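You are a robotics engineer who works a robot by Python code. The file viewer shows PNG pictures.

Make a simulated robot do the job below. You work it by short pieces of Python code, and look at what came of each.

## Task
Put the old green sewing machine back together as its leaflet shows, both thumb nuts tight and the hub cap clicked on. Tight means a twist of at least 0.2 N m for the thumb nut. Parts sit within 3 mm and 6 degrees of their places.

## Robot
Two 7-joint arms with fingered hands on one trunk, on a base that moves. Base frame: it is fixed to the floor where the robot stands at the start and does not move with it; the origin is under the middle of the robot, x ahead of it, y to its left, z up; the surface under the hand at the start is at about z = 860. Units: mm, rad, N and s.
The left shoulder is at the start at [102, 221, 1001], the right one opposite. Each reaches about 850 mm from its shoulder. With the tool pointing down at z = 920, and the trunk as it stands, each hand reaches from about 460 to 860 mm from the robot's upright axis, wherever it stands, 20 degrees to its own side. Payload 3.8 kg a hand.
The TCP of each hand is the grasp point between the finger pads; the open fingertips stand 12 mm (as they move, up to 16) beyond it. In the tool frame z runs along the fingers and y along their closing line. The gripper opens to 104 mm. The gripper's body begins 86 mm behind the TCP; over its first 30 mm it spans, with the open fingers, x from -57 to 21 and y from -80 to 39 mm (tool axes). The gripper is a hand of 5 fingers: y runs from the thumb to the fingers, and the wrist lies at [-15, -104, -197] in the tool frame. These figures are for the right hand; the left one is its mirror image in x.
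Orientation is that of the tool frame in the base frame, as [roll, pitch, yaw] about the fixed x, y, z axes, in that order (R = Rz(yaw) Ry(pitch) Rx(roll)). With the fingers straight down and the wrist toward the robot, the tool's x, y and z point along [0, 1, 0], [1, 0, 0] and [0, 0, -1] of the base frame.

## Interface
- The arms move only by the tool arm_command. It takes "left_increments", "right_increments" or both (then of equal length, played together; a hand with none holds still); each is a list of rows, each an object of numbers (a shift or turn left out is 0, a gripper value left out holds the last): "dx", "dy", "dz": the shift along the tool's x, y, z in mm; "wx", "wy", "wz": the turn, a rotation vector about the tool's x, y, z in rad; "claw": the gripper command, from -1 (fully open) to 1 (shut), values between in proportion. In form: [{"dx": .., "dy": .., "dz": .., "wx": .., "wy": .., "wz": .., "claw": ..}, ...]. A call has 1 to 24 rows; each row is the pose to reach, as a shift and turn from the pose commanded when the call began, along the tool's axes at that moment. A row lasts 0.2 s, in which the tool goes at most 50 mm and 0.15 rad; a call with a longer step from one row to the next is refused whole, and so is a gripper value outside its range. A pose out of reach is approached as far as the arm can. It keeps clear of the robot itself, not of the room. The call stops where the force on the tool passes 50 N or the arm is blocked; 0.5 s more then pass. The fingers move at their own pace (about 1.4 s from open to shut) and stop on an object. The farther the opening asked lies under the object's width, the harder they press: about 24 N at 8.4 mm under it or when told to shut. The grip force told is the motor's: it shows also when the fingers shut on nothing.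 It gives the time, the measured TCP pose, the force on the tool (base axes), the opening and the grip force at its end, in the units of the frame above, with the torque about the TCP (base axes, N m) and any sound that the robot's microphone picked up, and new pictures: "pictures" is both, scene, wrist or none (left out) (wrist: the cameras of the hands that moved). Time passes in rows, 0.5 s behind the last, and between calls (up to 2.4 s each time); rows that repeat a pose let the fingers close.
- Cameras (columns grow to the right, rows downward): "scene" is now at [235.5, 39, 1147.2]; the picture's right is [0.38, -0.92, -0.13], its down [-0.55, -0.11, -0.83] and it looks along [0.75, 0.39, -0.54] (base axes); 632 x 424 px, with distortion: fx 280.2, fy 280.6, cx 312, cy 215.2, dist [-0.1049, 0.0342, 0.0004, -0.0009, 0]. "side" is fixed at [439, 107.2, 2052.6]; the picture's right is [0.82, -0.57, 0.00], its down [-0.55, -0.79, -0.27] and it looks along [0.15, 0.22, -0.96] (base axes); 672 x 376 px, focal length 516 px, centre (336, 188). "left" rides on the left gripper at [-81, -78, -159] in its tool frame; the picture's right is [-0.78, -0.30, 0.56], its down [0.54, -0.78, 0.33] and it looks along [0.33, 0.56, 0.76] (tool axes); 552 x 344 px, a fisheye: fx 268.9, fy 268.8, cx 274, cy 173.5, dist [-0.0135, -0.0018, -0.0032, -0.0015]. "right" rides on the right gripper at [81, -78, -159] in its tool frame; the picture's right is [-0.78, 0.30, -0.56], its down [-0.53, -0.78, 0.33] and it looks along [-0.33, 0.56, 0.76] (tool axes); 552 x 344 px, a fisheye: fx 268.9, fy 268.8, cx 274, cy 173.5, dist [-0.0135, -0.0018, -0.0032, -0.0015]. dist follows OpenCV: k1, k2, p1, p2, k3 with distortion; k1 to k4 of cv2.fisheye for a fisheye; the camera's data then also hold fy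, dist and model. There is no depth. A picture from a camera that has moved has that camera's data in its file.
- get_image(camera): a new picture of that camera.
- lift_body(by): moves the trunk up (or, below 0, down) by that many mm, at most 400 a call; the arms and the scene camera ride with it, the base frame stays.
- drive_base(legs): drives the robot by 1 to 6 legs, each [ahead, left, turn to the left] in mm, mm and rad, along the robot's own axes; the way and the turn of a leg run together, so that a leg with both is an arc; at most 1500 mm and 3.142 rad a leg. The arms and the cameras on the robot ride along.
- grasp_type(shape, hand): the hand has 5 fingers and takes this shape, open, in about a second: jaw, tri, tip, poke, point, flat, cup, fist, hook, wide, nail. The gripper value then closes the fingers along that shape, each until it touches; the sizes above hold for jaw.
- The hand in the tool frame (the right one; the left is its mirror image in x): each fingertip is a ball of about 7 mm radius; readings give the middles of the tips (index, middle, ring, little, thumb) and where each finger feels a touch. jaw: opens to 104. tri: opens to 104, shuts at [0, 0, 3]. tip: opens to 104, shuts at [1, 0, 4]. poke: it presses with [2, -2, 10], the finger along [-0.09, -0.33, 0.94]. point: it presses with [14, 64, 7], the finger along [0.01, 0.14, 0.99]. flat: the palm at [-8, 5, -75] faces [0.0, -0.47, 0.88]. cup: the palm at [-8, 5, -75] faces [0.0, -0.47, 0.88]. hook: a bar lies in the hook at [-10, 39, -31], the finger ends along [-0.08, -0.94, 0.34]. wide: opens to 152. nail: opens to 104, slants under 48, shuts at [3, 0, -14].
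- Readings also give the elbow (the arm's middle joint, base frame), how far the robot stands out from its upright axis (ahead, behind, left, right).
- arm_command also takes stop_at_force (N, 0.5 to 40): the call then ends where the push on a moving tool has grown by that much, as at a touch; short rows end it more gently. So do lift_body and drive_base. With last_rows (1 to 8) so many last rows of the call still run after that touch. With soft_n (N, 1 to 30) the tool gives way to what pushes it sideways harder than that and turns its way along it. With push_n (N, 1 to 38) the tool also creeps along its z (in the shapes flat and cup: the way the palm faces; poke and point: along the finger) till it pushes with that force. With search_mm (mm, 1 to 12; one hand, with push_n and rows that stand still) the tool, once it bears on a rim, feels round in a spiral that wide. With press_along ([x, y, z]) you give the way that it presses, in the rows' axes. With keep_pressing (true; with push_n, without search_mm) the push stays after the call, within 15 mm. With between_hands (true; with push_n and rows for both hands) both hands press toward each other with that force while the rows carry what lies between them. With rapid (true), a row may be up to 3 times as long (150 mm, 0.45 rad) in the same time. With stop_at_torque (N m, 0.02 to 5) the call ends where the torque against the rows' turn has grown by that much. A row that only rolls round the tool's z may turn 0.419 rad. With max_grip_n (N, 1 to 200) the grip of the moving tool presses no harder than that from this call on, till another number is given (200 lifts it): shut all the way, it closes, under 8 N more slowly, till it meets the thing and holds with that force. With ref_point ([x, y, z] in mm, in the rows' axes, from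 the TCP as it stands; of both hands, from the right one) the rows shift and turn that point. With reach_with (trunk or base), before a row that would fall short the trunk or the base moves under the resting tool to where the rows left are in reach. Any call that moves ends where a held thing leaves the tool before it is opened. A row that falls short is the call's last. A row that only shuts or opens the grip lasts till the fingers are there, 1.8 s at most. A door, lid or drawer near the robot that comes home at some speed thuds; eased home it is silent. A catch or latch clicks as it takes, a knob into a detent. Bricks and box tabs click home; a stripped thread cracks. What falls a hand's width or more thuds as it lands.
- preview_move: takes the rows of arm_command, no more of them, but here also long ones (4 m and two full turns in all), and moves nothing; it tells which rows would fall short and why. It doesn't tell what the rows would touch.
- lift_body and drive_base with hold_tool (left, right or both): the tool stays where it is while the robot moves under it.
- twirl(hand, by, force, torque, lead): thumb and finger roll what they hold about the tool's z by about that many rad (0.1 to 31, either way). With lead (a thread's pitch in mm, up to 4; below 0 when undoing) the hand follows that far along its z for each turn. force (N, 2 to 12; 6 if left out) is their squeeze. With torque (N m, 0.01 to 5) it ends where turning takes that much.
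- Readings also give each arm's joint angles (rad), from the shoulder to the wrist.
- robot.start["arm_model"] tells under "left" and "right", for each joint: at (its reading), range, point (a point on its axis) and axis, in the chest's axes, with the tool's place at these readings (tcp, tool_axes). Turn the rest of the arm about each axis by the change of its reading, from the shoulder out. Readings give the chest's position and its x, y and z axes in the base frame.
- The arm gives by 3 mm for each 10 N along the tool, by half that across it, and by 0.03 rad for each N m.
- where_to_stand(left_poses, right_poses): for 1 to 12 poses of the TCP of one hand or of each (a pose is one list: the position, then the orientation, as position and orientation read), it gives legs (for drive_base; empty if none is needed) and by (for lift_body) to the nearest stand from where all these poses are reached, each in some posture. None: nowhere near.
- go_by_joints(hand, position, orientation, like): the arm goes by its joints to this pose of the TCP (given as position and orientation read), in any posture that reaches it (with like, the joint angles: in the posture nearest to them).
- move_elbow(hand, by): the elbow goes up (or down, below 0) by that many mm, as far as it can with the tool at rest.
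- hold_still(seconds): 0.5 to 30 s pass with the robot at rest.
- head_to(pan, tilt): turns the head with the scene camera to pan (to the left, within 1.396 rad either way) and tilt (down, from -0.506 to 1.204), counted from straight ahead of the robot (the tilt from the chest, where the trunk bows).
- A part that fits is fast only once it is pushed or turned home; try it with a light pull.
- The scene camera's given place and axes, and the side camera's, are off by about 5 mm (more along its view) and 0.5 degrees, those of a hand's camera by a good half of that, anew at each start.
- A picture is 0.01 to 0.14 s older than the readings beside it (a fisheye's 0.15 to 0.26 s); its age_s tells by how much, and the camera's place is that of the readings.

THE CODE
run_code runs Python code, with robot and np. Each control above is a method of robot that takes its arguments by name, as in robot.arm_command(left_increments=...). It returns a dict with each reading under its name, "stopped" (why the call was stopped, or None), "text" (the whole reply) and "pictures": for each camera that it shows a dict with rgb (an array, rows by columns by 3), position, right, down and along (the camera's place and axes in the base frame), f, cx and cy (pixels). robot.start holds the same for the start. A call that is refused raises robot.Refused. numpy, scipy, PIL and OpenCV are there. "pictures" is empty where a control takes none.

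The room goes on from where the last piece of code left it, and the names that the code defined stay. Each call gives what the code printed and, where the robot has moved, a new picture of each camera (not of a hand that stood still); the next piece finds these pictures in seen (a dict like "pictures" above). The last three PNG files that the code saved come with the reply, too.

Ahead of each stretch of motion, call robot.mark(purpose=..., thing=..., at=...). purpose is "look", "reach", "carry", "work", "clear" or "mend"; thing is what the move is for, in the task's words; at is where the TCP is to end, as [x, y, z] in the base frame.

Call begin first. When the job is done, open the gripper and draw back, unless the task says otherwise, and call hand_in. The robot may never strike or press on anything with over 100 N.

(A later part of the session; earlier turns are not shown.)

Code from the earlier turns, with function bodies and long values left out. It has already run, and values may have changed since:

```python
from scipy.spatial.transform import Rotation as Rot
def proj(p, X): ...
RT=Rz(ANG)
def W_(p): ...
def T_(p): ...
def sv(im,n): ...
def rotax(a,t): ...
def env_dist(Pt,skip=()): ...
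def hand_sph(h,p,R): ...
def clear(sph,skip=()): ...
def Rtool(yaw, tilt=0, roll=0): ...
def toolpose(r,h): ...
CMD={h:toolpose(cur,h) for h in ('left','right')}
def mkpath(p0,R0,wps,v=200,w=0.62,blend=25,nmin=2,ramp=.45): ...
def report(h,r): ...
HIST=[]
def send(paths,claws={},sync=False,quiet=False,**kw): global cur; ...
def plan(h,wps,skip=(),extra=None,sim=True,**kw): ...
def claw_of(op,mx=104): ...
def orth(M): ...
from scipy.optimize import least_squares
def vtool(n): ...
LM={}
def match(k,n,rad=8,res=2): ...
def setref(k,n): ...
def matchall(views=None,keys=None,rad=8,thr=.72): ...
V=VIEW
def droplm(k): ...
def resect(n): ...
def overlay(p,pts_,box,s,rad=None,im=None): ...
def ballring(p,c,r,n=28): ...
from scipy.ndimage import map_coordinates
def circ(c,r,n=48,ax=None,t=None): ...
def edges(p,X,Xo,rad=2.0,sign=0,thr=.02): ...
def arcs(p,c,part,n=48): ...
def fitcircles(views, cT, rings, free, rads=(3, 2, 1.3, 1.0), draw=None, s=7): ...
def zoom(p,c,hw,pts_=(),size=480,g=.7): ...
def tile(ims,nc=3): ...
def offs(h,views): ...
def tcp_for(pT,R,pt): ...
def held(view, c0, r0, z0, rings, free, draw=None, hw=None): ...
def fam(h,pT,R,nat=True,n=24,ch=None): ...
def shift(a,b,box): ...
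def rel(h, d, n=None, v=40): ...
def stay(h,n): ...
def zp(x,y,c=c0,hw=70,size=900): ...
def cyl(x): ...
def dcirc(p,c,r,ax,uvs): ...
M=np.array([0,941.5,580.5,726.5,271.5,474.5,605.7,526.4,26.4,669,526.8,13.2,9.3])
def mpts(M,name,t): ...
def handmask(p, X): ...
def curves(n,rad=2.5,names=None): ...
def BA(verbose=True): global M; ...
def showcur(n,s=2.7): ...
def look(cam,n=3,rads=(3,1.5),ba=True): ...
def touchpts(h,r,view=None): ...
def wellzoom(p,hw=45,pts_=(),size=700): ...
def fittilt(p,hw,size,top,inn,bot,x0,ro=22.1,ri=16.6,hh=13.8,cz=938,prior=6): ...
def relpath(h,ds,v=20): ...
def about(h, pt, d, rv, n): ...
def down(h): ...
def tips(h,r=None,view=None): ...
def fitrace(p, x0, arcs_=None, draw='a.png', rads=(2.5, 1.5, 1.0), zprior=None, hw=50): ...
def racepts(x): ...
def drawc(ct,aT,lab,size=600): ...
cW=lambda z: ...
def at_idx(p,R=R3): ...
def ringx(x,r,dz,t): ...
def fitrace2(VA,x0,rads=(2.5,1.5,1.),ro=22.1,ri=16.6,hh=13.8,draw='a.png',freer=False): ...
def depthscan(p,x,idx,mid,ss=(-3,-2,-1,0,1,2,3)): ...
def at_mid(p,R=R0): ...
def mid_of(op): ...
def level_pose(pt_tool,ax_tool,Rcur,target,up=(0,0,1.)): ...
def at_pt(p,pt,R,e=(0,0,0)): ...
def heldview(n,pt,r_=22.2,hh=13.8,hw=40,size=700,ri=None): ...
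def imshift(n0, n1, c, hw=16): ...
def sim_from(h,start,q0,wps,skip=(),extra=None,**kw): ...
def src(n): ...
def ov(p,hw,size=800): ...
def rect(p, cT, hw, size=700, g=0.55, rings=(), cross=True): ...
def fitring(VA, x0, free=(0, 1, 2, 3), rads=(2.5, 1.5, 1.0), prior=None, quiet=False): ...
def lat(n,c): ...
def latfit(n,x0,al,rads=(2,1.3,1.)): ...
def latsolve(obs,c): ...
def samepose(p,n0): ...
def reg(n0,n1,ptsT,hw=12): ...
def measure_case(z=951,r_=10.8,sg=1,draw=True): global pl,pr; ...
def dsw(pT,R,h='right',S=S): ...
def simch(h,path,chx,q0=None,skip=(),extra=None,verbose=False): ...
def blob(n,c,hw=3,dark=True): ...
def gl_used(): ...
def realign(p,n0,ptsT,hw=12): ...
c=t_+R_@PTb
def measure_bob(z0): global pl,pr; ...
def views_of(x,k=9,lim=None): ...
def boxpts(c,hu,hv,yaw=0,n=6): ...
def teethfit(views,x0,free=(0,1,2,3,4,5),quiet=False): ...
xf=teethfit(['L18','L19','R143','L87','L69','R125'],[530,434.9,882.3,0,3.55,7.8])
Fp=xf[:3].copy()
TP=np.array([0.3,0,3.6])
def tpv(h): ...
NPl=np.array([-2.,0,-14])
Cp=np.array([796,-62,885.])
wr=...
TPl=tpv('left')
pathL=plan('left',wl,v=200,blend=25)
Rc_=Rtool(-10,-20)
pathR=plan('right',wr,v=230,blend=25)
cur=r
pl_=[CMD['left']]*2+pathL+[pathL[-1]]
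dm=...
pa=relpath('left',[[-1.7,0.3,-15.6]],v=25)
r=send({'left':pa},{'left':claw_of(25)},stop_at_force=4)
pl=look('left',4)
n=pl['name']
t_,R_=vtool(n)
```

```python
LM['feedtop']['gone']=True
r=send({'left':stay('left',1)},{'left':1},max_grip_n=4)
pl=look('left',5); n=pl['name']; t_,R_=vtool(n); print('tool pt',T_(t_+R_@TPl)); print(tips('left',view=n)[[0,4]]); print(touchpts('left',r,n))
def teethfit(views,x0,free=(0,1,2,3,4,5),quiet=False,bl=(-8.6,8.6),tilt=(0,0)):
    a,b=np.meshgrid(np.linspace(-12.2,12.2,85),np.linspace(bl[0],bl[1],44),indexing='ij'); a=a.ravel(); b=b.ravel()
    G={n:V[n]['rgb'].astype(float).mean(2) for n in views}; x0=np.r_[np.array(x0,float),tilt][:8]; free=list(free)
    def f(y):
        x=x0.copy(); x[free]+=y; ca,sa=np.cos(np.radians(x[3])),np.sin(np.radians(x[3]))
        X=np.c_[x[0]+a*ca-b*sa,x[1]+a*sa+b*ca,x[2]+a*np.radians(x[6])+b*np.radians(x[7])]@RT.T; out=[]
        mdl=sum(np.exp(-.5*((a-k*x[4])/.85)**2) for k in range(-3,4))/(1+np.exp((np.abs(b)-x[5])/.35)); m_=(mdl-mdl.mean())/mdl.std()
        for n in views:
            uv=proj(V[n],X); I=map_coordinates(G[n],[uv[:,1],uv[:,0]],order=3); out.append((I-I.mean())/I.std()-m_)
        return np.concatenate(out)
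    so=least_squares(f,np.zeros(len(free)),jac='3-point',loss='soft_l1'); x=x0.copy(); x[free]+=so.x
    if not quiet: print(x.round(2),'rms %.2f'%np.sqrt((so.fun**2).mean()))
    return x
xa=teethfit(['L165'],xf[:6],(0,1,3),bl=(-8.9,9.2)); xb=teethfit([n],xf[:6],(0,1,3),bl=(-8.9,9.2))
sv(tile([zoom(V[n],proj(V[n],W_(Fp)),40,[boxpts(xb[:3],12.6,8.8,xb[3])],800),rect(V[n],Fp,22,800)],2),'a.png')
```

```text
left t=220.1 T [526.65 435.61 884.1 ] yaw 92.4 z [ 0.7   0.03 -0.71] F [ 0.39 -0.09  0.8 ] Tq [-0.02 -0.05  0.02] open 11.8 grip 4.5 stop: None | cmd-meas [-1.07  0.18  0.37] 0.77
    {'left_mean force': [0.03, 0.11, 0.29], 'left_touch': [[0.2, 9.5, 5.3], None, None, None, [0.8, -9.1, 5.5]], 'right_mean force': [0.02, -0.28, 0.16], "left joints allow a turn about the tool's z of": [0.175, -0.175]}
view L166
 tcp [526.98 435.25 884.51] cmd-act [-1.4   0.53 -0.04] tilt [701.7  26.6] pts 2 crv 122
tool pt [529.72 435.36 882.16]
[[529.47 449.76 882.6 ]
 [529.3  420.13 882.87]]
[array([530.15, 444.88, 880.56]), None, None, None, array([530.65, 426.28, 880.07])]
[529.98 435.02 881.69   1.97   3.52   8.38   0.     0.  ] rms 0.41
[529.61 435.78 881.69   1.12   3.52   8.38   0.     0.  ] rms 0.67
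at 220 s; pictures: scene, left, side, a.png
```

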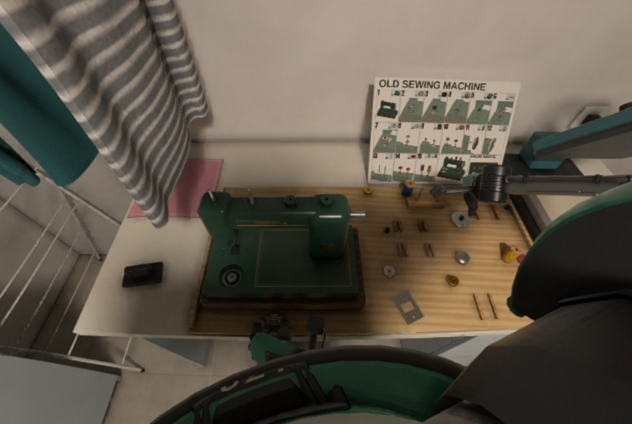

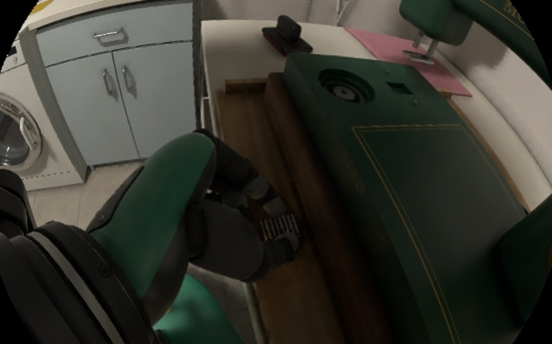

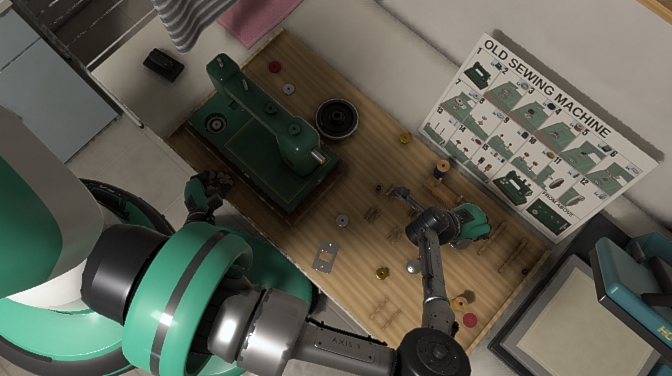

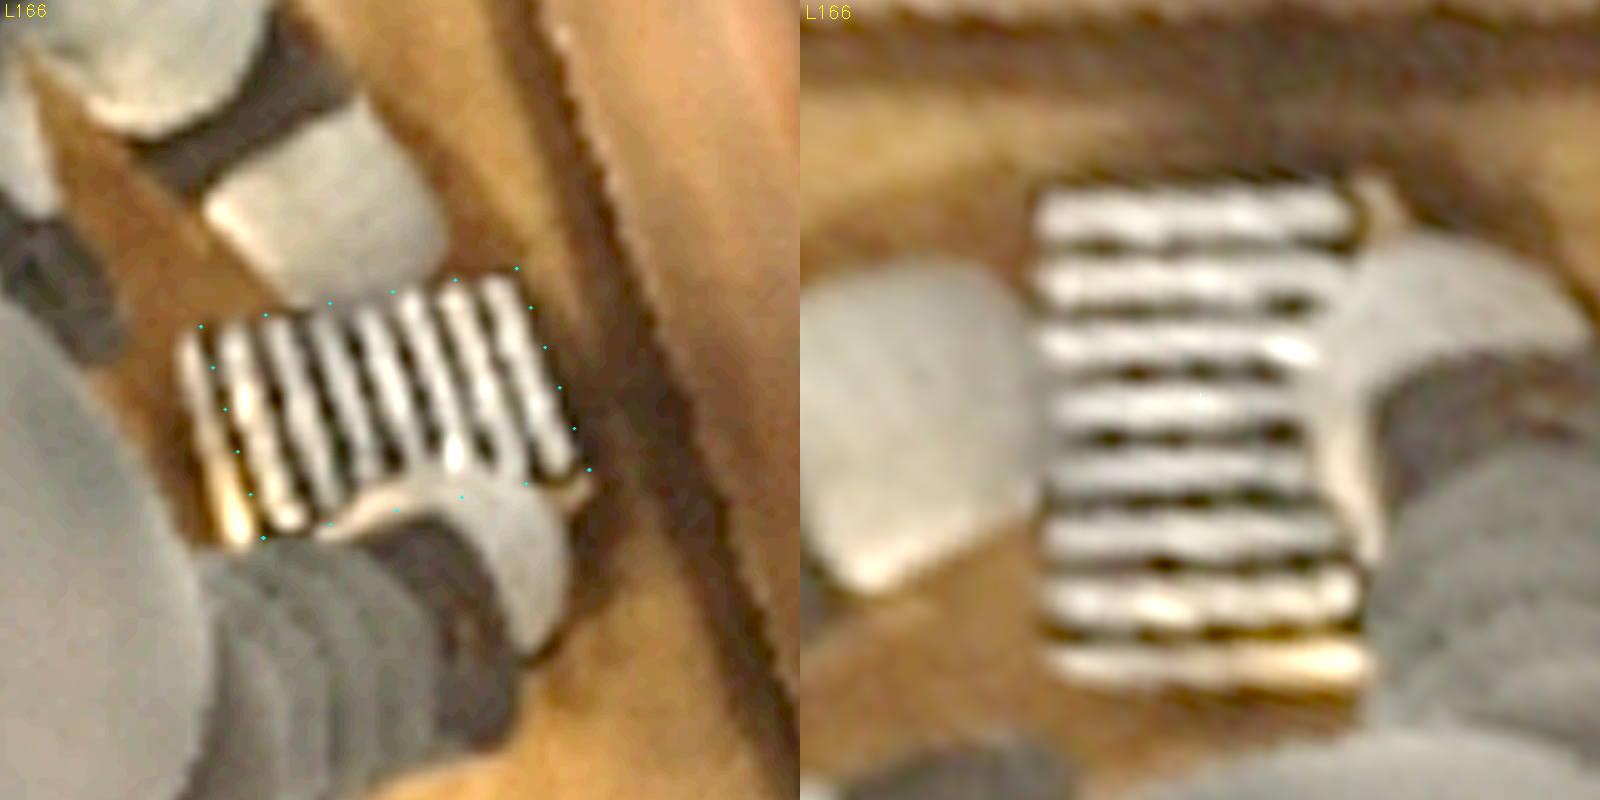

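```python
Lpick=n
xb=teethfit([n],xf[:6],(0,1,3),bl=(-3,9.6)); xa=teethfit(['L165'],xf[:6],(0,1,3),bl=(-3,9.6))
t_,R_=vtool(n); PTf=R_.T@(W_(xb[:3])-t_); AXf=R_.T@[0,0,1.]; UXf=R_.T@W_([np.cos(np.radians(xb[3])),np.sin(np.radians(xb[3])),0]); print('PTf',PTf)
fpx=proj(V[n],W_(xb[:3]+[0,4,0]))
robot.mark(purpose='carry',thing='feed dog',at=[float(x) for x in W_([667,527,953])])
pa=relpath('left',[[0,0,6]],v=25)
r=send({'left':pa}); CMD['left']=pa[-1]
pl=look('left',3); print(imshift(Lpick,pl['name'],fpx,8))
t_,R_=vtool(pl['name']); c=T_(t_+R_@PTf); print(c); teethfit([pl['name']],[*c,xb[3],3.52,8.38],(0,1,2,3),bl=(-3,9.6))
sv(tile([zoom(V[k],fpx,30,[],700) for k in (Lpick,pl['name'])],2),'a.png')
```

```text
[529.64 435.6  881.69   1.41   3.52   8.38   0.     0.  ] rms 0.50
[530.   435.06 881.69   2.36   3.52   8.38   0.     0.  ] rms 0.39
PTf [0.07 0.25 3.89]
left t=221.2 T [527.39 436.16 890.  ] yaw 92.5 z [ 0.7   0.03 -0.71] F [ 0.32 -0.38  1.3 ] Tq [-0.   -0.02 -0.03] open 11.9 grip 2.7 stop: None | cmd-meas [-1.81 -0.37  0.47] 0.67
    {'left_touch': [[0.9, 4.8, 4.9], None, None, None, [3.1, -9.7, 7.3]], "left joints allow a turn about the tool's z of": [0.175, -0.349]}
view L167
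 tcp [527.18 435.74 890.02] cmd-act [-1.6   0.04  0.45] tilt [701.4   25.87] pts 2 crv 121
Traceback (most recent call last):
  File "code210", line 8, in <module>
    pl=look('left',3); print(imshift(Lpick,pl['name'],fpx,8))
                             ~~~~~~~^^^^^^^^^^^^^^^^^^^^^^^^
  File "code136", line 10, in imshift
    cc,Wm=cv2.findTransformECC(T,b,Wm,cv2.MOTION_TRANSLATION,(3,100,1e-5),None,1); return cc,Wm[:,2]-[x0-hw,y0-hw]
          ~~~~~~~~~~~~~~~~~~~~^^^^^^^^^^^^^^^^^^^^^^^^^^^^^^^^^^^^^^^^^^^^^^^^^^^
cv2.error: OpenCV(4.12.0) /io/opencv/modules/video/src/ecc.cpp:589: error: (-7:Iterations do not converge) The algorithm stopped before its convergence. The correlation is going to be minimized. Images may be uncorrelated or non-overlapped in function 'findTransformECC'
at 221 s; pictures: scene, left, side
```

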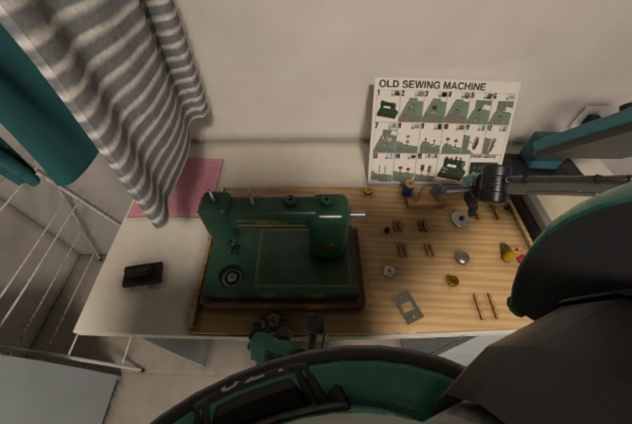

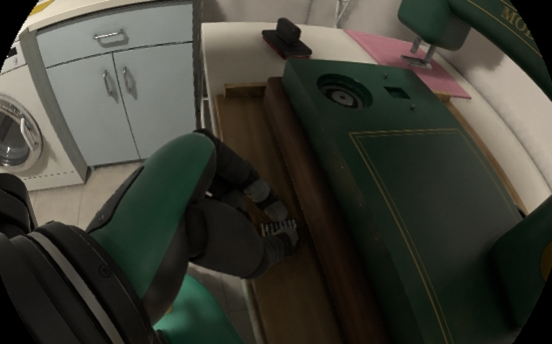

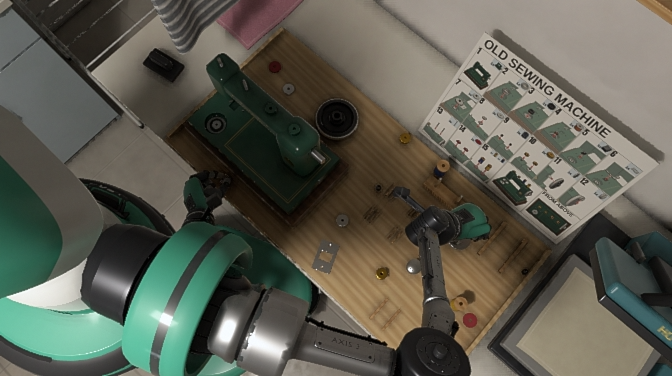

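```python
n='L167'
sv(tile([zoom(V[k],fpx,30,[],700) for k in (Lpick,n)],2),'a.png')
print(tips('left',view=n)[[0,4]],touchpts('left',cur,n),cur['left_fingertips'],V[Lpick]['rd']['left_fingertips'])
sv(rect(V[n],Fp,22,800),'b.png')
```

```text
[[529.24 445.33 888.61]
 [529.14 424.2  888.59]] [array([529.77, 440.63, 885.88]), None, None, None, array([530.5 , 426.13, 882.7 ])] [[-0.8, 9.5, 2.7], [9.0, -3.6, -54.0], [24.6, -5.9, -60.4], [36.0, -7.3, -66.5], [0.0, -11.6, 2.1]] [[-0.9, 14.4, 3.5], [8.8, -3.0, -51.0], [25.0, -7.3, -59.4], [36.5, -8.0, -64.9], [0.0, -15.2, 2.4]]
at 221 s; pictures: a.png, b.png
```

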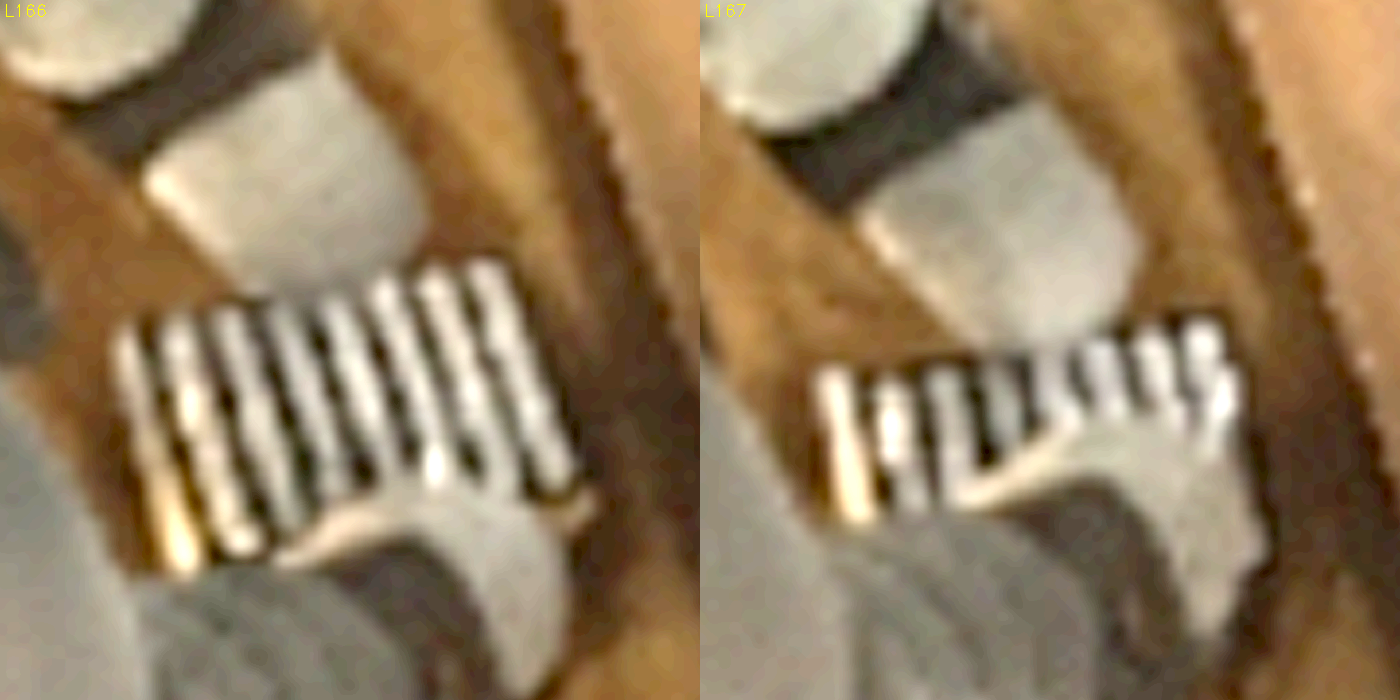

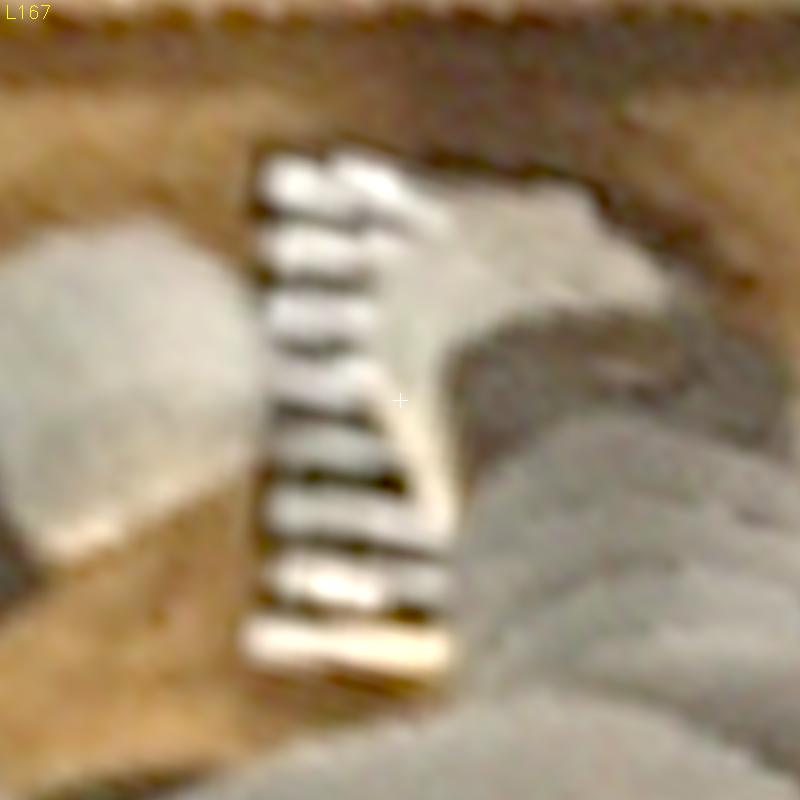

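```python
robot.mark(purpose='mend',thing='feed dog',at=[float(x) for x in CMD['left'][0]])
r=send({'left':stay('left',1)},{'left':claw_of(28)},max_grip_n=6)
pl=look('left',4); n=pl['name']; t_,R_=vtool(n); print('tool pt',T_(t_+R_@TPl)); print(tips('left',view=n)[[0,4]])
xb=teethfit([n],xf[:6],(0,1,3),bl=(-8.9,9.4))
sv(tile([zoom(V[n],proj(V[n],W_(Fp)),40,[boxpts(xb[:3],12.6,8.8,xb[3])],800),rect(V[n],Fp,22,800)],2),'a.png')
```

```text
left t=222.4 T [527.44 435.94 889.8 ] yaw 92.5 z [ 0.7   0.03 -0.71] F [ 0.7  -0.06 -0.4 ] Tq [ 0.01 -0.01 -0.04] open 26.3 grip 0.1 stop: None | cmd-meas [-1.86 -0.16  0.67] 0.67
    {'left_mean force': [-0.07, -0.01, 0.18], 'right_mean force': [0.09, 0.17, -0.02], "left joints allow a turn about the tool's z of": [0.175, -0.349]}
view L168
 tcp [527.18 435.63 889.48] cmd-act [-1.6   0.15  0.99] tilt [700.99  26.21] pts 2 crv 123
tool pt [529.92 435.73 887.13]
[[528.52 456.99 886.12]
 [530.26 414.03 887.37]]
[529.74 436.41 881.69   0.81   3.52   8.38   0.     0.  ] rms 0.41
at 222 s; pictures: scene, left, side, a.png
```

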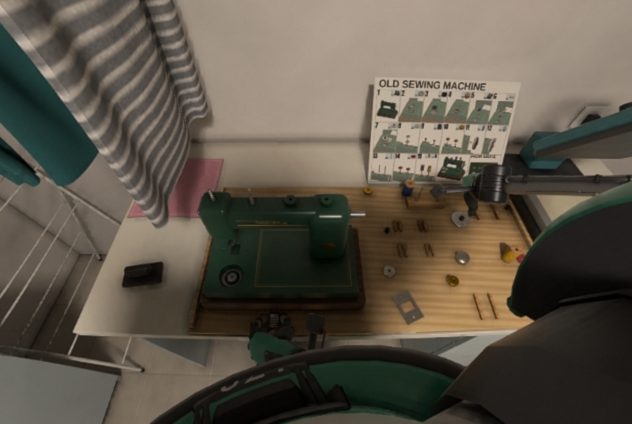

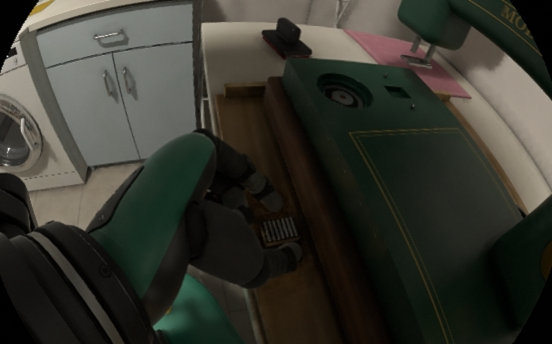

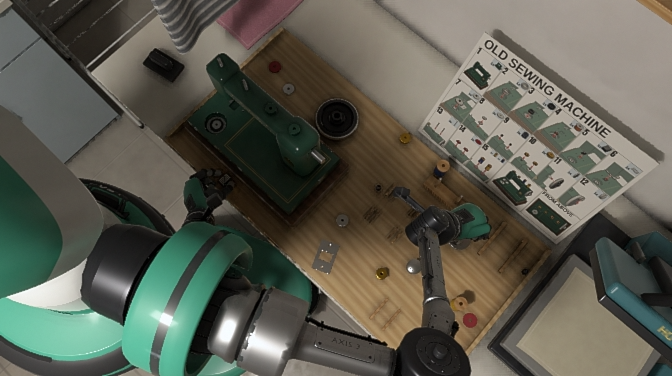

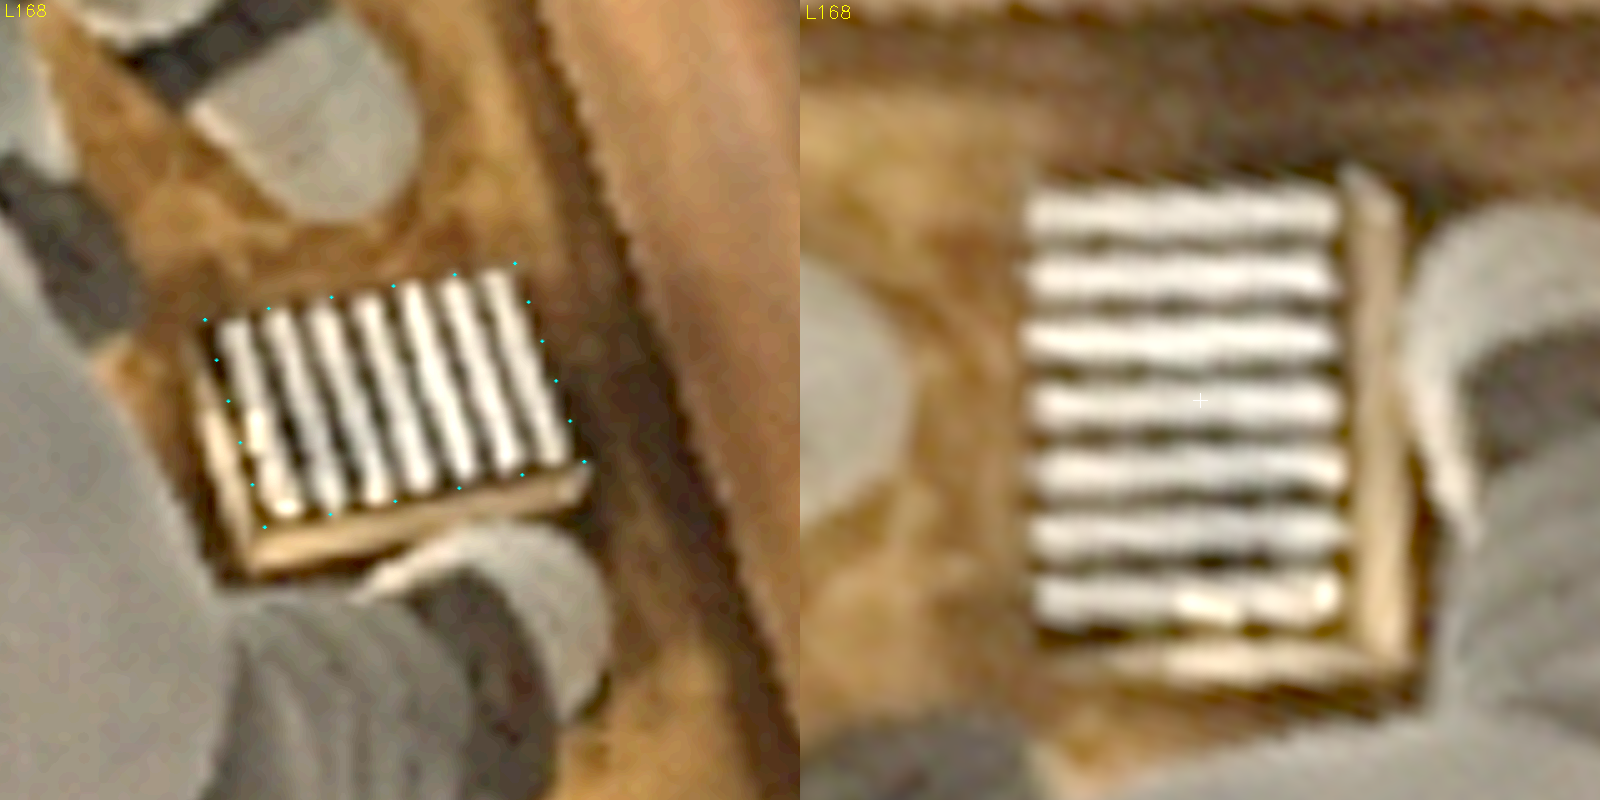

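```python
Rf=Rtool(91,-44); p_,R0=CMD['left']
tg=p_+R0@TPl+W_([-0.2,0.7,-6.0])-Rf@TPl
pa=mkpath(p_,R0,[(tg,Rf)],v=20,ramp=.2)
r=send({'left':pa},{'left':claw_of(23)},stop_at_force=3)
if not r['stopped']: CMD['left']=pa[-1]
r=send({'left':stay('left',4)},push_n=3,press_along=down('left'),keep_pressing=True)
pl=look('left',3); n=pl['name']; t_,R_=vtool(n); print('tool pt',T_(t_+R_@TPl)); print(tips('left',view=n)[[0,4]],touchpts('left',cur,n))
```

```text
left t=223.3 T [526.7  437.65 883.7 ] yaw 91.2 z [ 0.7   0.01 -0.71] F [-0.74  0.78  0.6 ] Tq [-0.01  0.01 -0.01] open 21.4 grip 0.1 stop: None | cmd-meas [-1.32 -1.1   0.77] 0.85
    {'left_touch': [None, None, None, None, [6.4, -21.7, 12.0]], "left joints allow a turn about the tool's z of": [0.175, -0.349]}
left t=224.4 T [526.32 436.4  882.7 ] yaw 91.2 z [ 0.7   0.01 -0.71] F [-1.6  -0.25  2.7 ] Tq [-0.09 -0.02 -0.01] open 25.2 grip 0.2 stop: None | cmd-meas [-0.94  0.14  1.77] 0.87
    {'left_mean force': [-0.73, 0.06, 2.69], 'left_still pressing with': 3, 'left_touch': [None, None, None, None, [5.0, -20.8, 10.9]], 'right_mean force': [-0.01, -0.04, 0.05], "left joints allow a turn about the tool's z of": [0.0, -0.175]}
view L169
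 tcp [526.37 435.93 883.77] cmd-act [-0.99  0.61  0.71] tilt [703.32  10.13] pts 2 crv 122
tool pt [529.12 435.97 881.42]
[[527.63 454.05 881.47]
 [530.   416.59 881.88]] [None, None, None, None, array([530.9 , 415.15, 872.62])]
at 224 s; pictures: scene, left, side
```

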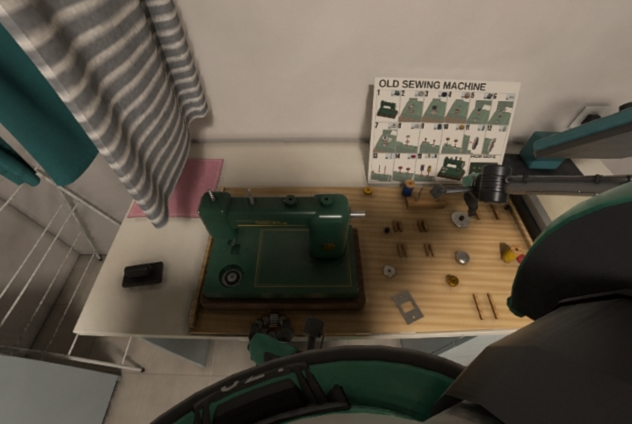

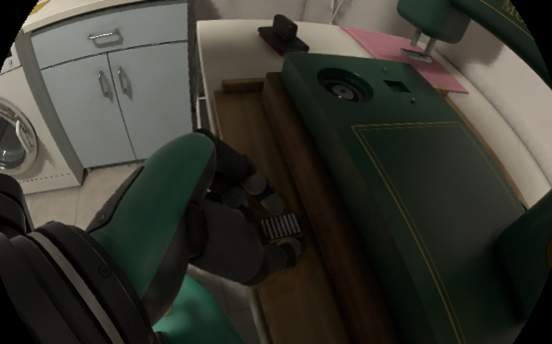

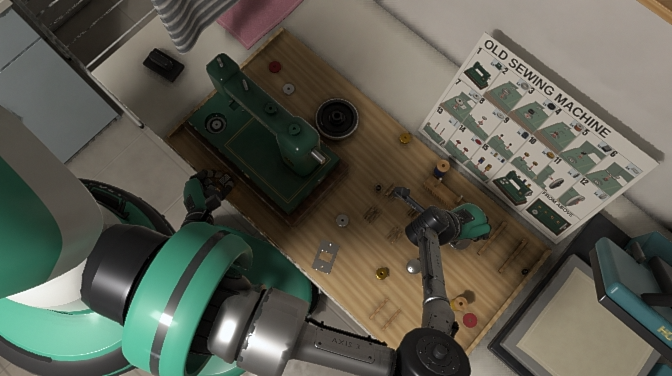

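```python
p_,R0=CMD['left']; th=np.array([0,-19.,3.])
R1=R0@rotax([1,0,0],np.radians(0))  # keep the tilt; roll about the horizontal axis across the pinch
axh=W_([1,0,0]); R1=Rot.from_rotvec(-axh*np.radians(2.2)).as_matrix()@R0
print('index dz',(R1@np.array([0,38,0])-R0@np.array([0,38,0]))[2])
tg=p_+R0@th-R1@th+W_([0.5,0.3,0])
pa=mkpath(p_,R0,[(tg,R1)],v=10,w=.1,ramp=.1)
r=send({'left':pa+[pa[-1]]},push_n=4,press_along=down('left'),keep_pressing=True); CMD['left']=pa[-1]
r=send({'left':stay('left',4)},{'left':1},push_n=4,press_along=down('left'),max_grip_n=7); CMD['left']=pa[-1]
pl=look('left',5); n=pl['name']; t_,R_=vtool(n); print('tool pt',T_(t_+R_@TPl)); print(tips('left',view=n)[[0,4]],touchpts('left',cur,n))
xb=teethfit([n],xb[:6],(0,1,3),bl=(-3,9.6))
sv(tile([zoom(V[n],proj(V[n],W_(Fp)),40,[boxpts(xb[:3],12.6,8.8,xb[3])],800),rect(V[n],Fp,22,800)],2),'a.png')
```

```text
index dz -1.4585145726538946
left t=225.8 T [526.96 437.89 882.2 ] yaw 91.0 z [ 0.7  -0.01 -0.71] F [-0.98  1.56  5.8 ] Tq [ 0.08 -0.03  0.02] open 21.8 grip 1.6 stop: None | cmd-meas [-1.08 -0.98  1.54] 0.83
    {'left_still pressing with': 4, 'left_touch': [[4.3, 15.3, 9.4], None, None, None, [1.6, -8.0, 2.9]], "left joints allow a turn about the tool's z of": [0.175, -0.349]}
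left t=226.8 T [526.99 437.99 881.9 ] yaw 91.0 z [ 0.7  -0.01 -0.71] F [-0.95  1.24  4.  ] Tq [ 0.03  0.01 -0.01] open 21.2 grip 7.3 stop: None | cmd-meas [-1.11 -1.08  1.84] 0.72
    {'left_mean force': [-0.32, 0.84, 4.12], 'left_touch': [[1.2, 12.2, 4.5], None, None, None, [1.4, -7.5, 2.7]], 'right_mean force': [-0.1, -0.02, -0.08], "left joints allow a turn about the tool's z of": [0.175, -0.349]}
view L170
 tcp [527.04 437.57 883.01] cmd-act [-1.17 -0.66  0.74] tilt [703.55 -12.92] pts 2 crv 121
tool pt [529.79 437.54 880.66]
[[529.72 453.07 881.29]
 [528.62 424.43 881.29]] [array([529.13, 449.66, 878.52]), None, None, None, array([528.09, 429.99, 880.38])]
[529.79 439.23 881.69  -1.07   3.52   8.38   0.     0.  ] rms 0.53
at 227 s; pictures: scene, left, side, a.png
```

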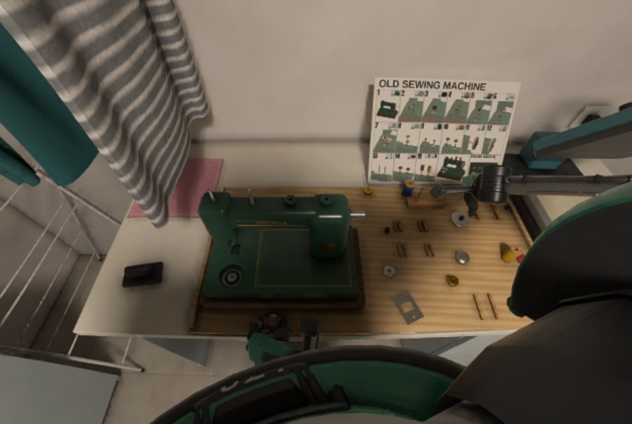

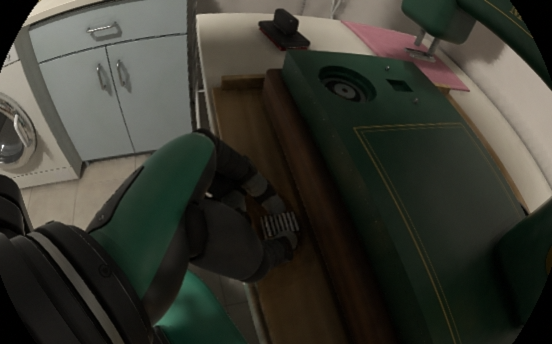

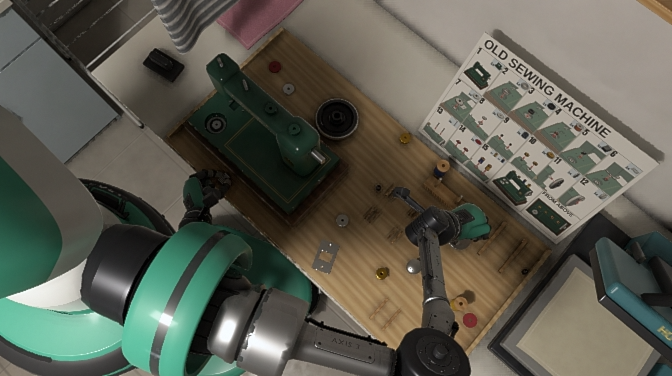

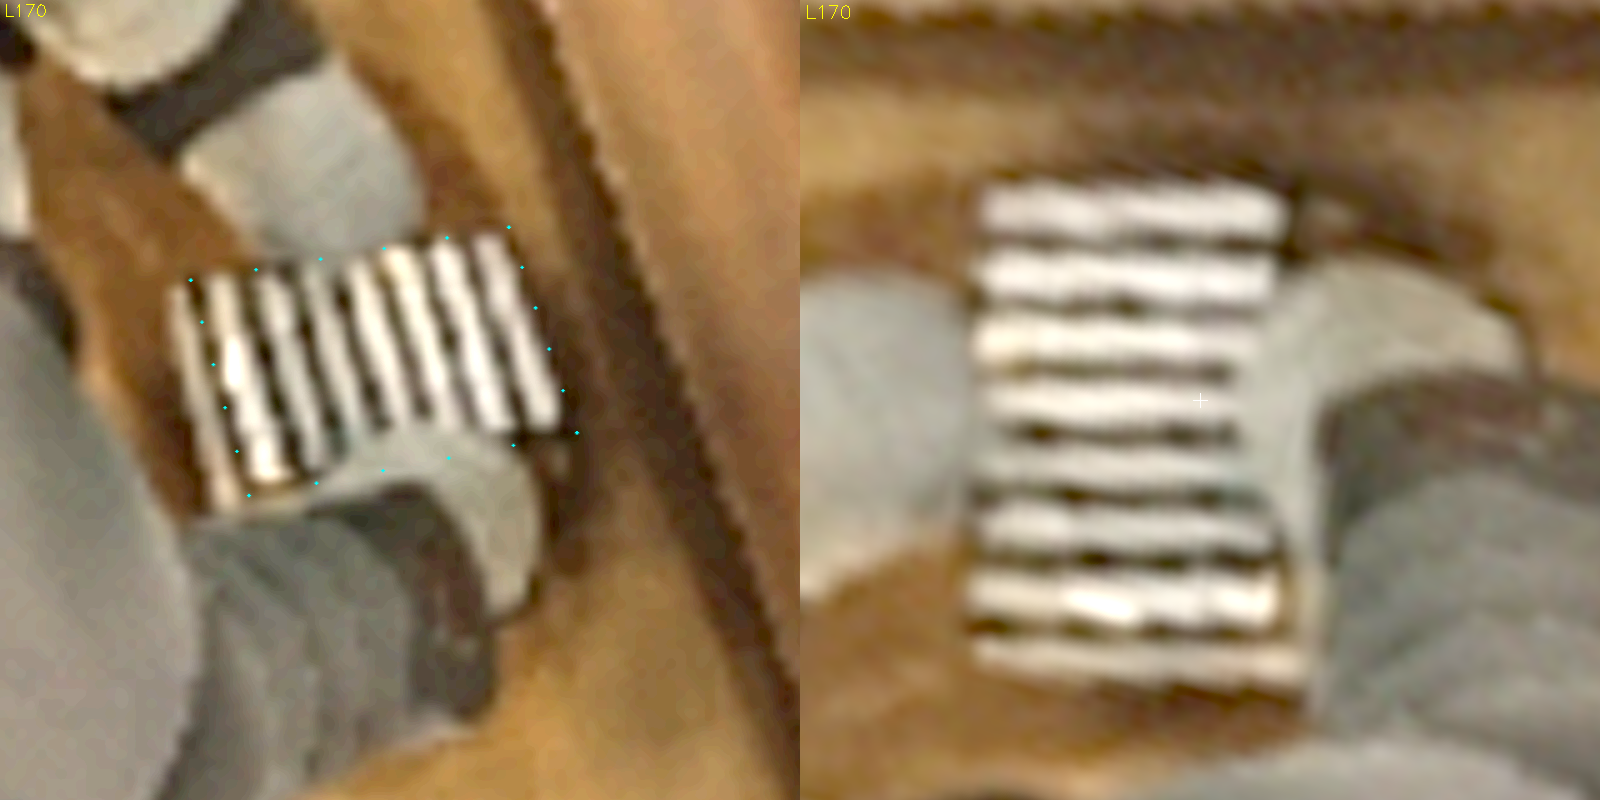

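```python
Lpick=n; t_,R_=vtool(n); AXf=R_.T@[0,0,1.]
CMD['left']=(t_+W_([-1.2,-0.3,-1.8]),CMD['left'][1])
robot.mark(purpose='carry',thing='feed dog',at=[float(x) for x in W_([667,527,953])])
pa=relpath('left',[[0,0,10]],v=25)
r=send({'left':pa},{'left':1},max_grip_n=5); CMD['left']=pa[-1]
pl=look('left',4); n=pl['name']; t_,R_=vtool(n); c=T_(t_+R_@TPl); print('tool pt',c); print(tips('left',view=n)[[0,4]],touchpts('left',cur,n))
xc=teethfit([n],[c[0],c[1],c[2]+1,-1,3.52,8.38],(0,1,2,3),bl=(-3,9.6))
sv(tile([zoom(V[k],fpx,30,[boxpts(x[:3],12.6,8.8,x[3])],700) for k,x in ((Lpick,xb),(n,xc))],2),'a.png')
```

```text
left t=228.2 T [527.54 436.84 890.6 ] yaw 91.1 z [ 0.7  -0.02 -0.71] F [0.69 0.77 1.3 ] Tq [-0.01  0.02 -0.04] open 2.7 grip 0.0 stop: stopped in row 4 (left hand): the held thing left the tool; the commanded pose is now the measured one | cmd-meas [-1.7   0.44  0.61] 0.62
    {'left_touch': [[4.4, 9.1, 9.2], None, None, None, None], "left joints allow a turn about the tool's z of": [0.0, -0.349], 'stopped in row 4 (left hand)': 'the held thing left the tool; the commanded pose is now the measured one'}
view L171
 tcp [527.01 436.17 891.37] cmd-act [-1.17  1.1  -0.16] tilt [702.22 -15.07] pts 2 crv 121
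tool pt [529.76 436.13 889.01]
[[529.81 445.04 889.02]
 [528.85 427.84 889.7 ]] [array([530.18, 444.95, 881.37]), None, None, None, None]
[534.61 439.13 877.22  -1.66   3.52   8.38   0.     0.  ] rms 0.87
at 228 s; pictures: scene, left, side, a.png
```

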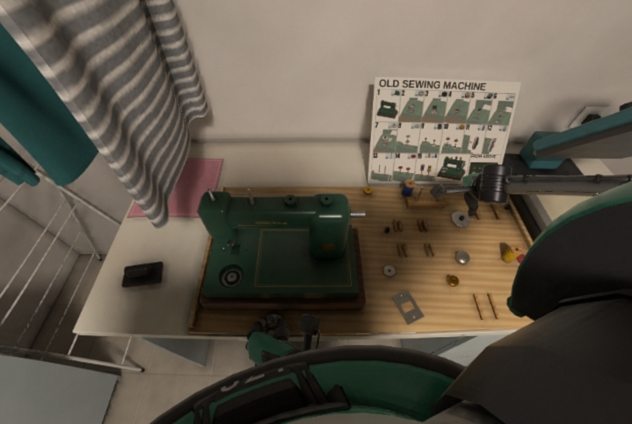

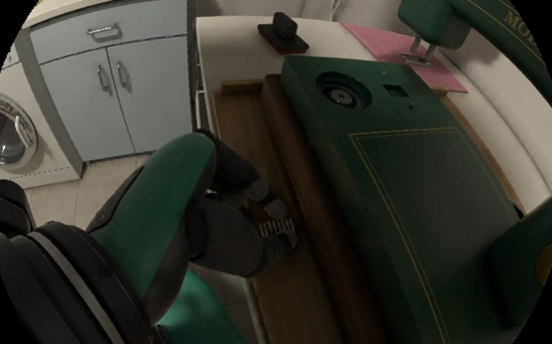

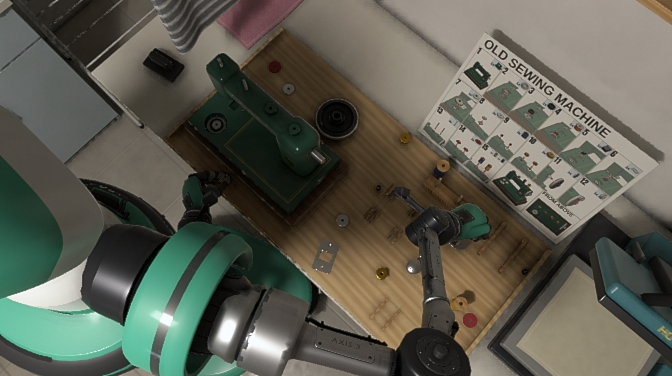

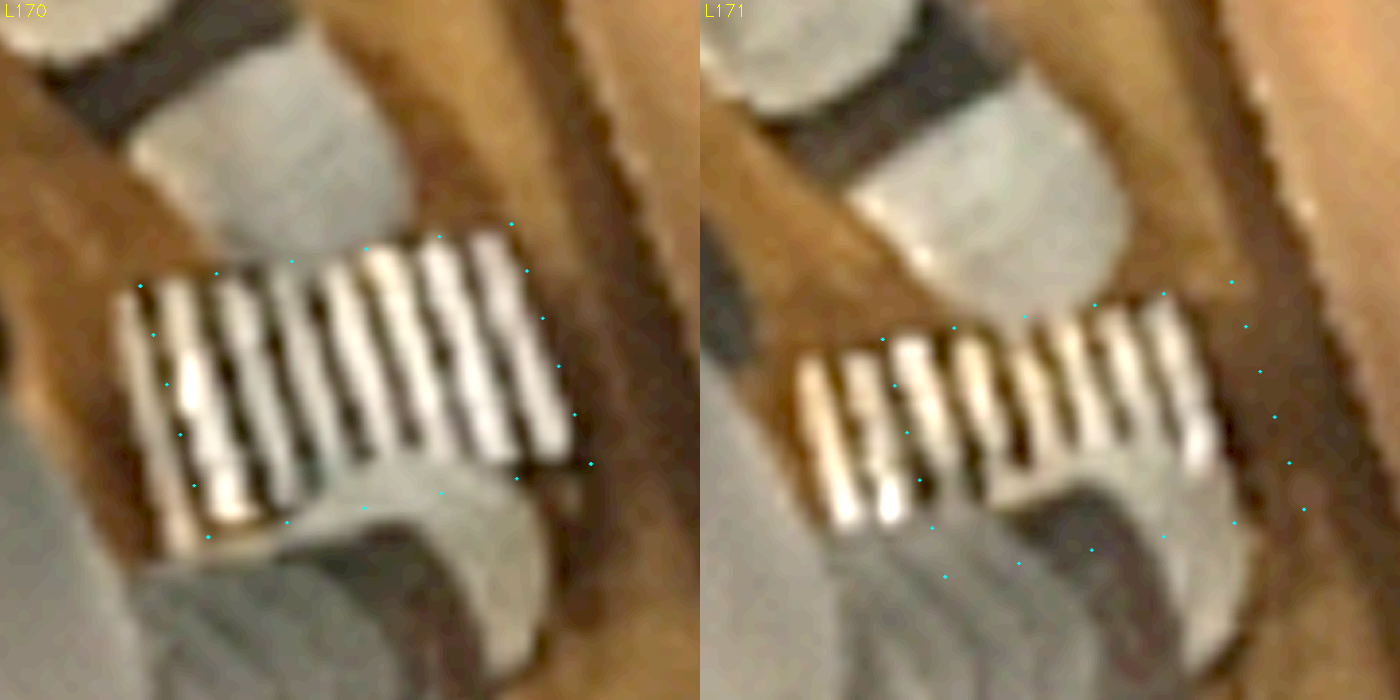

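```python
for nm,TPx,zc in (('nail',NPl,942+8),('tip',TPl,942+8.5)):
  for tilt in (20,25,30,33,36):
    out=[]
    for eu in (0,-4,-8):
        R=Rtool(90,-tilt)
        pT=np.array([M[9]+eu,M[10],zc]); t=tcp_for(pT,R,TPx); hs=hand_sph('left',W_(t),R)
        cl=clear(hs,('bed',)); lo=(T_(hs[:,:3])[:,2]-hs[:,3]-942); k=[i for i in range(len(hs)) if i not in (15,24)]
        d=env_dist(T_(hs[:,:3]),())['head']-hs[:,3]
        out.append((eu,cl,[(int(i),round(float(d[i]),1)) for i in np.argsort(d)[:3]]))
    print(nm,tilt,'low %.1f'%lo[k].min(),out)
# history of touch points against tip middles
for i,h_ in enumerate(HIST):
    for hd in ('left','right'):
        tc=h_.get(hd+'_touch')
        if tc and tc[4] is not None and h_[hd+'_finger_force']<1:
            R=toolpose(h_,hd)[1]; d=np.array(tc[4])-np.array(h_[hd+'_fingertips'][4]); print(i,hd,h_[hd+'_shape'],'thumb d',d.round(1),'world',T_(R@d).round(1),'|d| %.1f'%np.linalg.norm(d),'F',h_[hd+'_wrist_force'])
```

```text
nail 20 low 16.2 [(0, (-15.2, 'head', 10), [(10, -15.2), (22, -11.7), (7, -10.0)]), (-4, (-11.2, 'head', 10), [(10, -11.2), (22, -7.8), (7, -6.0)]), (-8, (-7.2, 'head', 10), [(10, -7.2), (22, -3.8), (7, -2.0)])]
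nail 25 low 12.1 [(0, (-9.7, 'head', 10), [(10, -9.7), (22, -6.1), (7, -3.6)]), (-4, (-5.7, 'head', 10), [(10, -5.7), (22, -2.2), (7, 0.4)]), (-8, (-4.8, 'stud2', 25), [(10, -1.7), (22, 1.8), (7, 4.4)])]
nail 30 low 7.4 [(0, (-4.3, 'head', 10), [(10, -4.3), (22, -0.8), (7, 2.6)]), (-4, (-0.4, 'stud2', 25), [(10, -0.3), (22, 3.2), (7, 6.6)]), (-8, (2.2, 'stud2', 25), [(10, 3.7), (22, 7.2), (14, 9.7)])]
nail 33 low 4.6 [(0, (-1.1, 'head', 10), [(10, -1.1), (22, 2.4), (7, 6.2)]), (-4, (2.8, 'head', 10), [(10, 2.8), (22, 6.4), (14, 10.2)]), (-8, (6.3, 'arm', 25), [(10, 6.8), (22, 10.3), (14, 11.3)])]
nail 36 low 1.8 [(0, (2.1, 'head', 10), [(10, 2.1), (22, 5.6), (7, 9.7)]), (-4, (6.1, 'head', 10), [(10, 6.1), (22, 9.5), (14, 11.7)]), (-8, (8.6, 'arm', 25), [(10, 10.0), (14, 13.1), (22, 13.5)])]
tip 20 low 33.8 [(0, (-10.8, 'head', 10), [(10, -10.8), (14, -10.1), (22, -7.4)]), (-4, (-10.1, 'head', 14), [(14, -10.1), (10, -6.8), (22, -3.4)]), (-8, (-7.3, 'head', 14), [(14, -7.3), (10, -2.8), (23, -0.1)])]
tip 25 low 29.2 [(0, (-9.6, 'head', 14), [(14, -9.6), (10, -3.8), (23, -1.3)]), (-4, (-6.1, 'head', 14), [(14, -6.1), (10, 0.2), (23, 1.3)]), (-8, (-2.1, 'head', 14), [(14, -2.1), (10, 4.2), (23, 4.5)])]
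tip 30 low 24.0 [(0, (-4.5, 'head', 14), [(14, -4.5), (23, 3.0), (10, 3.0)]), (-4, (-0.7, 'head', 14), [(14, -0.7), (23, 6.0), (10, 7.0)]), (-8, (3.2, 'head', 14), [(14, 3.2), (23, 9.3), (10, 11.0)])]
tip 33 low 20.8 [(0, (-1.2, 'head', 14), [(14, -1.2), (23, 5.8), (10, 6.9)]), (-4, (2.5, 'head', 14), [(14, 2.5), (23, 8.9), (10, 10.9)]), (-8, (6.4, 'head', 14), [(14, 6.4), (23, 12.3), (10, 14.9)])]
tip 36 low 17.6 [(0, (2.0, 'head', 14), [(14, 2.0), (23, 8.7), (10, 10.8)]), (-4, (5.7, 'head', 14), [(14, 5.7), (23, 11.9), (10, 14.8)]), (-8, (9.5, 'head', 14), [(14, 9.5), (23, 15.2), (15, 16.2)])]
77 left nail thumb d [4.  3.8 8.2] world [-0.   5.6 -8.2] |d| 9.9 F [1.3, 4.2, 8.5]
110 right tip thumb d [ 3.7 -6.7  7.4] world [-2.9 -5.9 -8.4] |d| 10.6 F [1.3, -0.2, 1.0]
117 left tip thumb d [ 6.2 -1.1  9.8] world [  2.5  -1.1 -11.3] |d| 11.6 F [-0.9, 0.6, 0.6]
118 left tip thumb d [ 5.9 -1.4  7.2] world [ 0.9 -1.4 -9.3] |d| 9.4 F [-1.5, -0.6, 2.7]
at 228 s; pictures: none, as the robot has not moved
```

```python
robot.mark(purpose='mend',thing='feed dog',at=[float(x) for x in W_([533,436,897])])
t_,R_=vtool('L171'); CMD['left']=(t_,toolpose(cur,'left')[1])
Rf=Rtool(90,-34)
pa=plan('left',[(T_(t_)+[0,0,4],None),(np.array([533.,437,897]),Rf)],v=40,w=.3,blend=3,ramp=.2,skip=('table',))
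r=send({'left':pa},{'left':claw_of(26)}); CMD['left']=pa[-1]
r=robot.grasp_type(shape='nail',hand='left'); cur=r; HIST.append(r)
r=send({'left':stay('left',1)},{'left':claw_of(28)})
pl=look('left',4); n=pl['name']; t_,R_=vtool(n); print('nail pt',T_(t_+R_@NPl)); print(tips('left',view=n)[[0,4]],cur['left_fingertips'])
xb=teethfit([n],[529.8,438.5,881.7,-1,3.52,8.38],(0,1,3),bl=(-8.9,9.4))
sv(tile([zoom(V[n],proj(V[n],W_(Fp+[-5,0,10])),55,[boxpts(xb[:3],12.6,8.8,xb[3])],800),rect(V[n],Fp,22,800)],2),'a.png')
```

```text
sim left rows 5 ik True hand (27.6, 'plinth', 24, 4) arm (174.1, 'bed', 11, 4) jmargin 0.17 elbow [ 208.  590. 1091.] q [-0.01  0.19 -1.26  1.72 -0.78 -1.75  2.62]
 preview: every row is in reach
left t=229.6 T [532.97 437.25 896.5 ] yaw 89.9 z [ 0.56 -0.   -0.83] F [-0.26 -0.25 -0.1 ] Tq [-0.02 -0.04  0.02] open 27.8 grip 0.1 stop: None | cmd-meas [ 0.03 -0.25  0.5 ] 0.18
    {"left joints allow a turn about the tool's z of": [3.665, -0.349]}
left t=232.8 T [532.92 437.46 896.3 ] yaw 89.8 z [ 0.56 -0.   -0.83] F [ 0.16  0.27 -0.4 ] Tq [ 0.03 -0.02  0.  ] open 27.3 grip 0.0 stop: None | cmd-meas [ 0.08 -0.46  0.7 ] 0.28
    {'left_mean force': [0.08, -0.23, -0.18], 'right_mean force': [-0.29, 0.02, 0.05], "left joints allow a turn about the tool's z of": [3.665, -0.349]}
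view L172
 tcp [533.33 437.02 896.06] cmd-act [-0.33 -0.02  0.94] tilt [560.81   2.06] pts 2 crv 137
nail pt [527.14 436.99 908.77]
[[527.72 456.88 908.73]
 [526.1  416.38 909.47]] [[-2.4, 19.9, -13.6], [10.0, -4.2, -46.7], [24.7, -6.3, -56.0], [36.7, -7.7, -62.7], [-1.6, -20.6, -15.2]]
[529.99 436.41 881.7   -0.7    3.52   8.38   0.     0.  ] rms 0.64
at 233 s; pictures: scene, left, side, a.png
```

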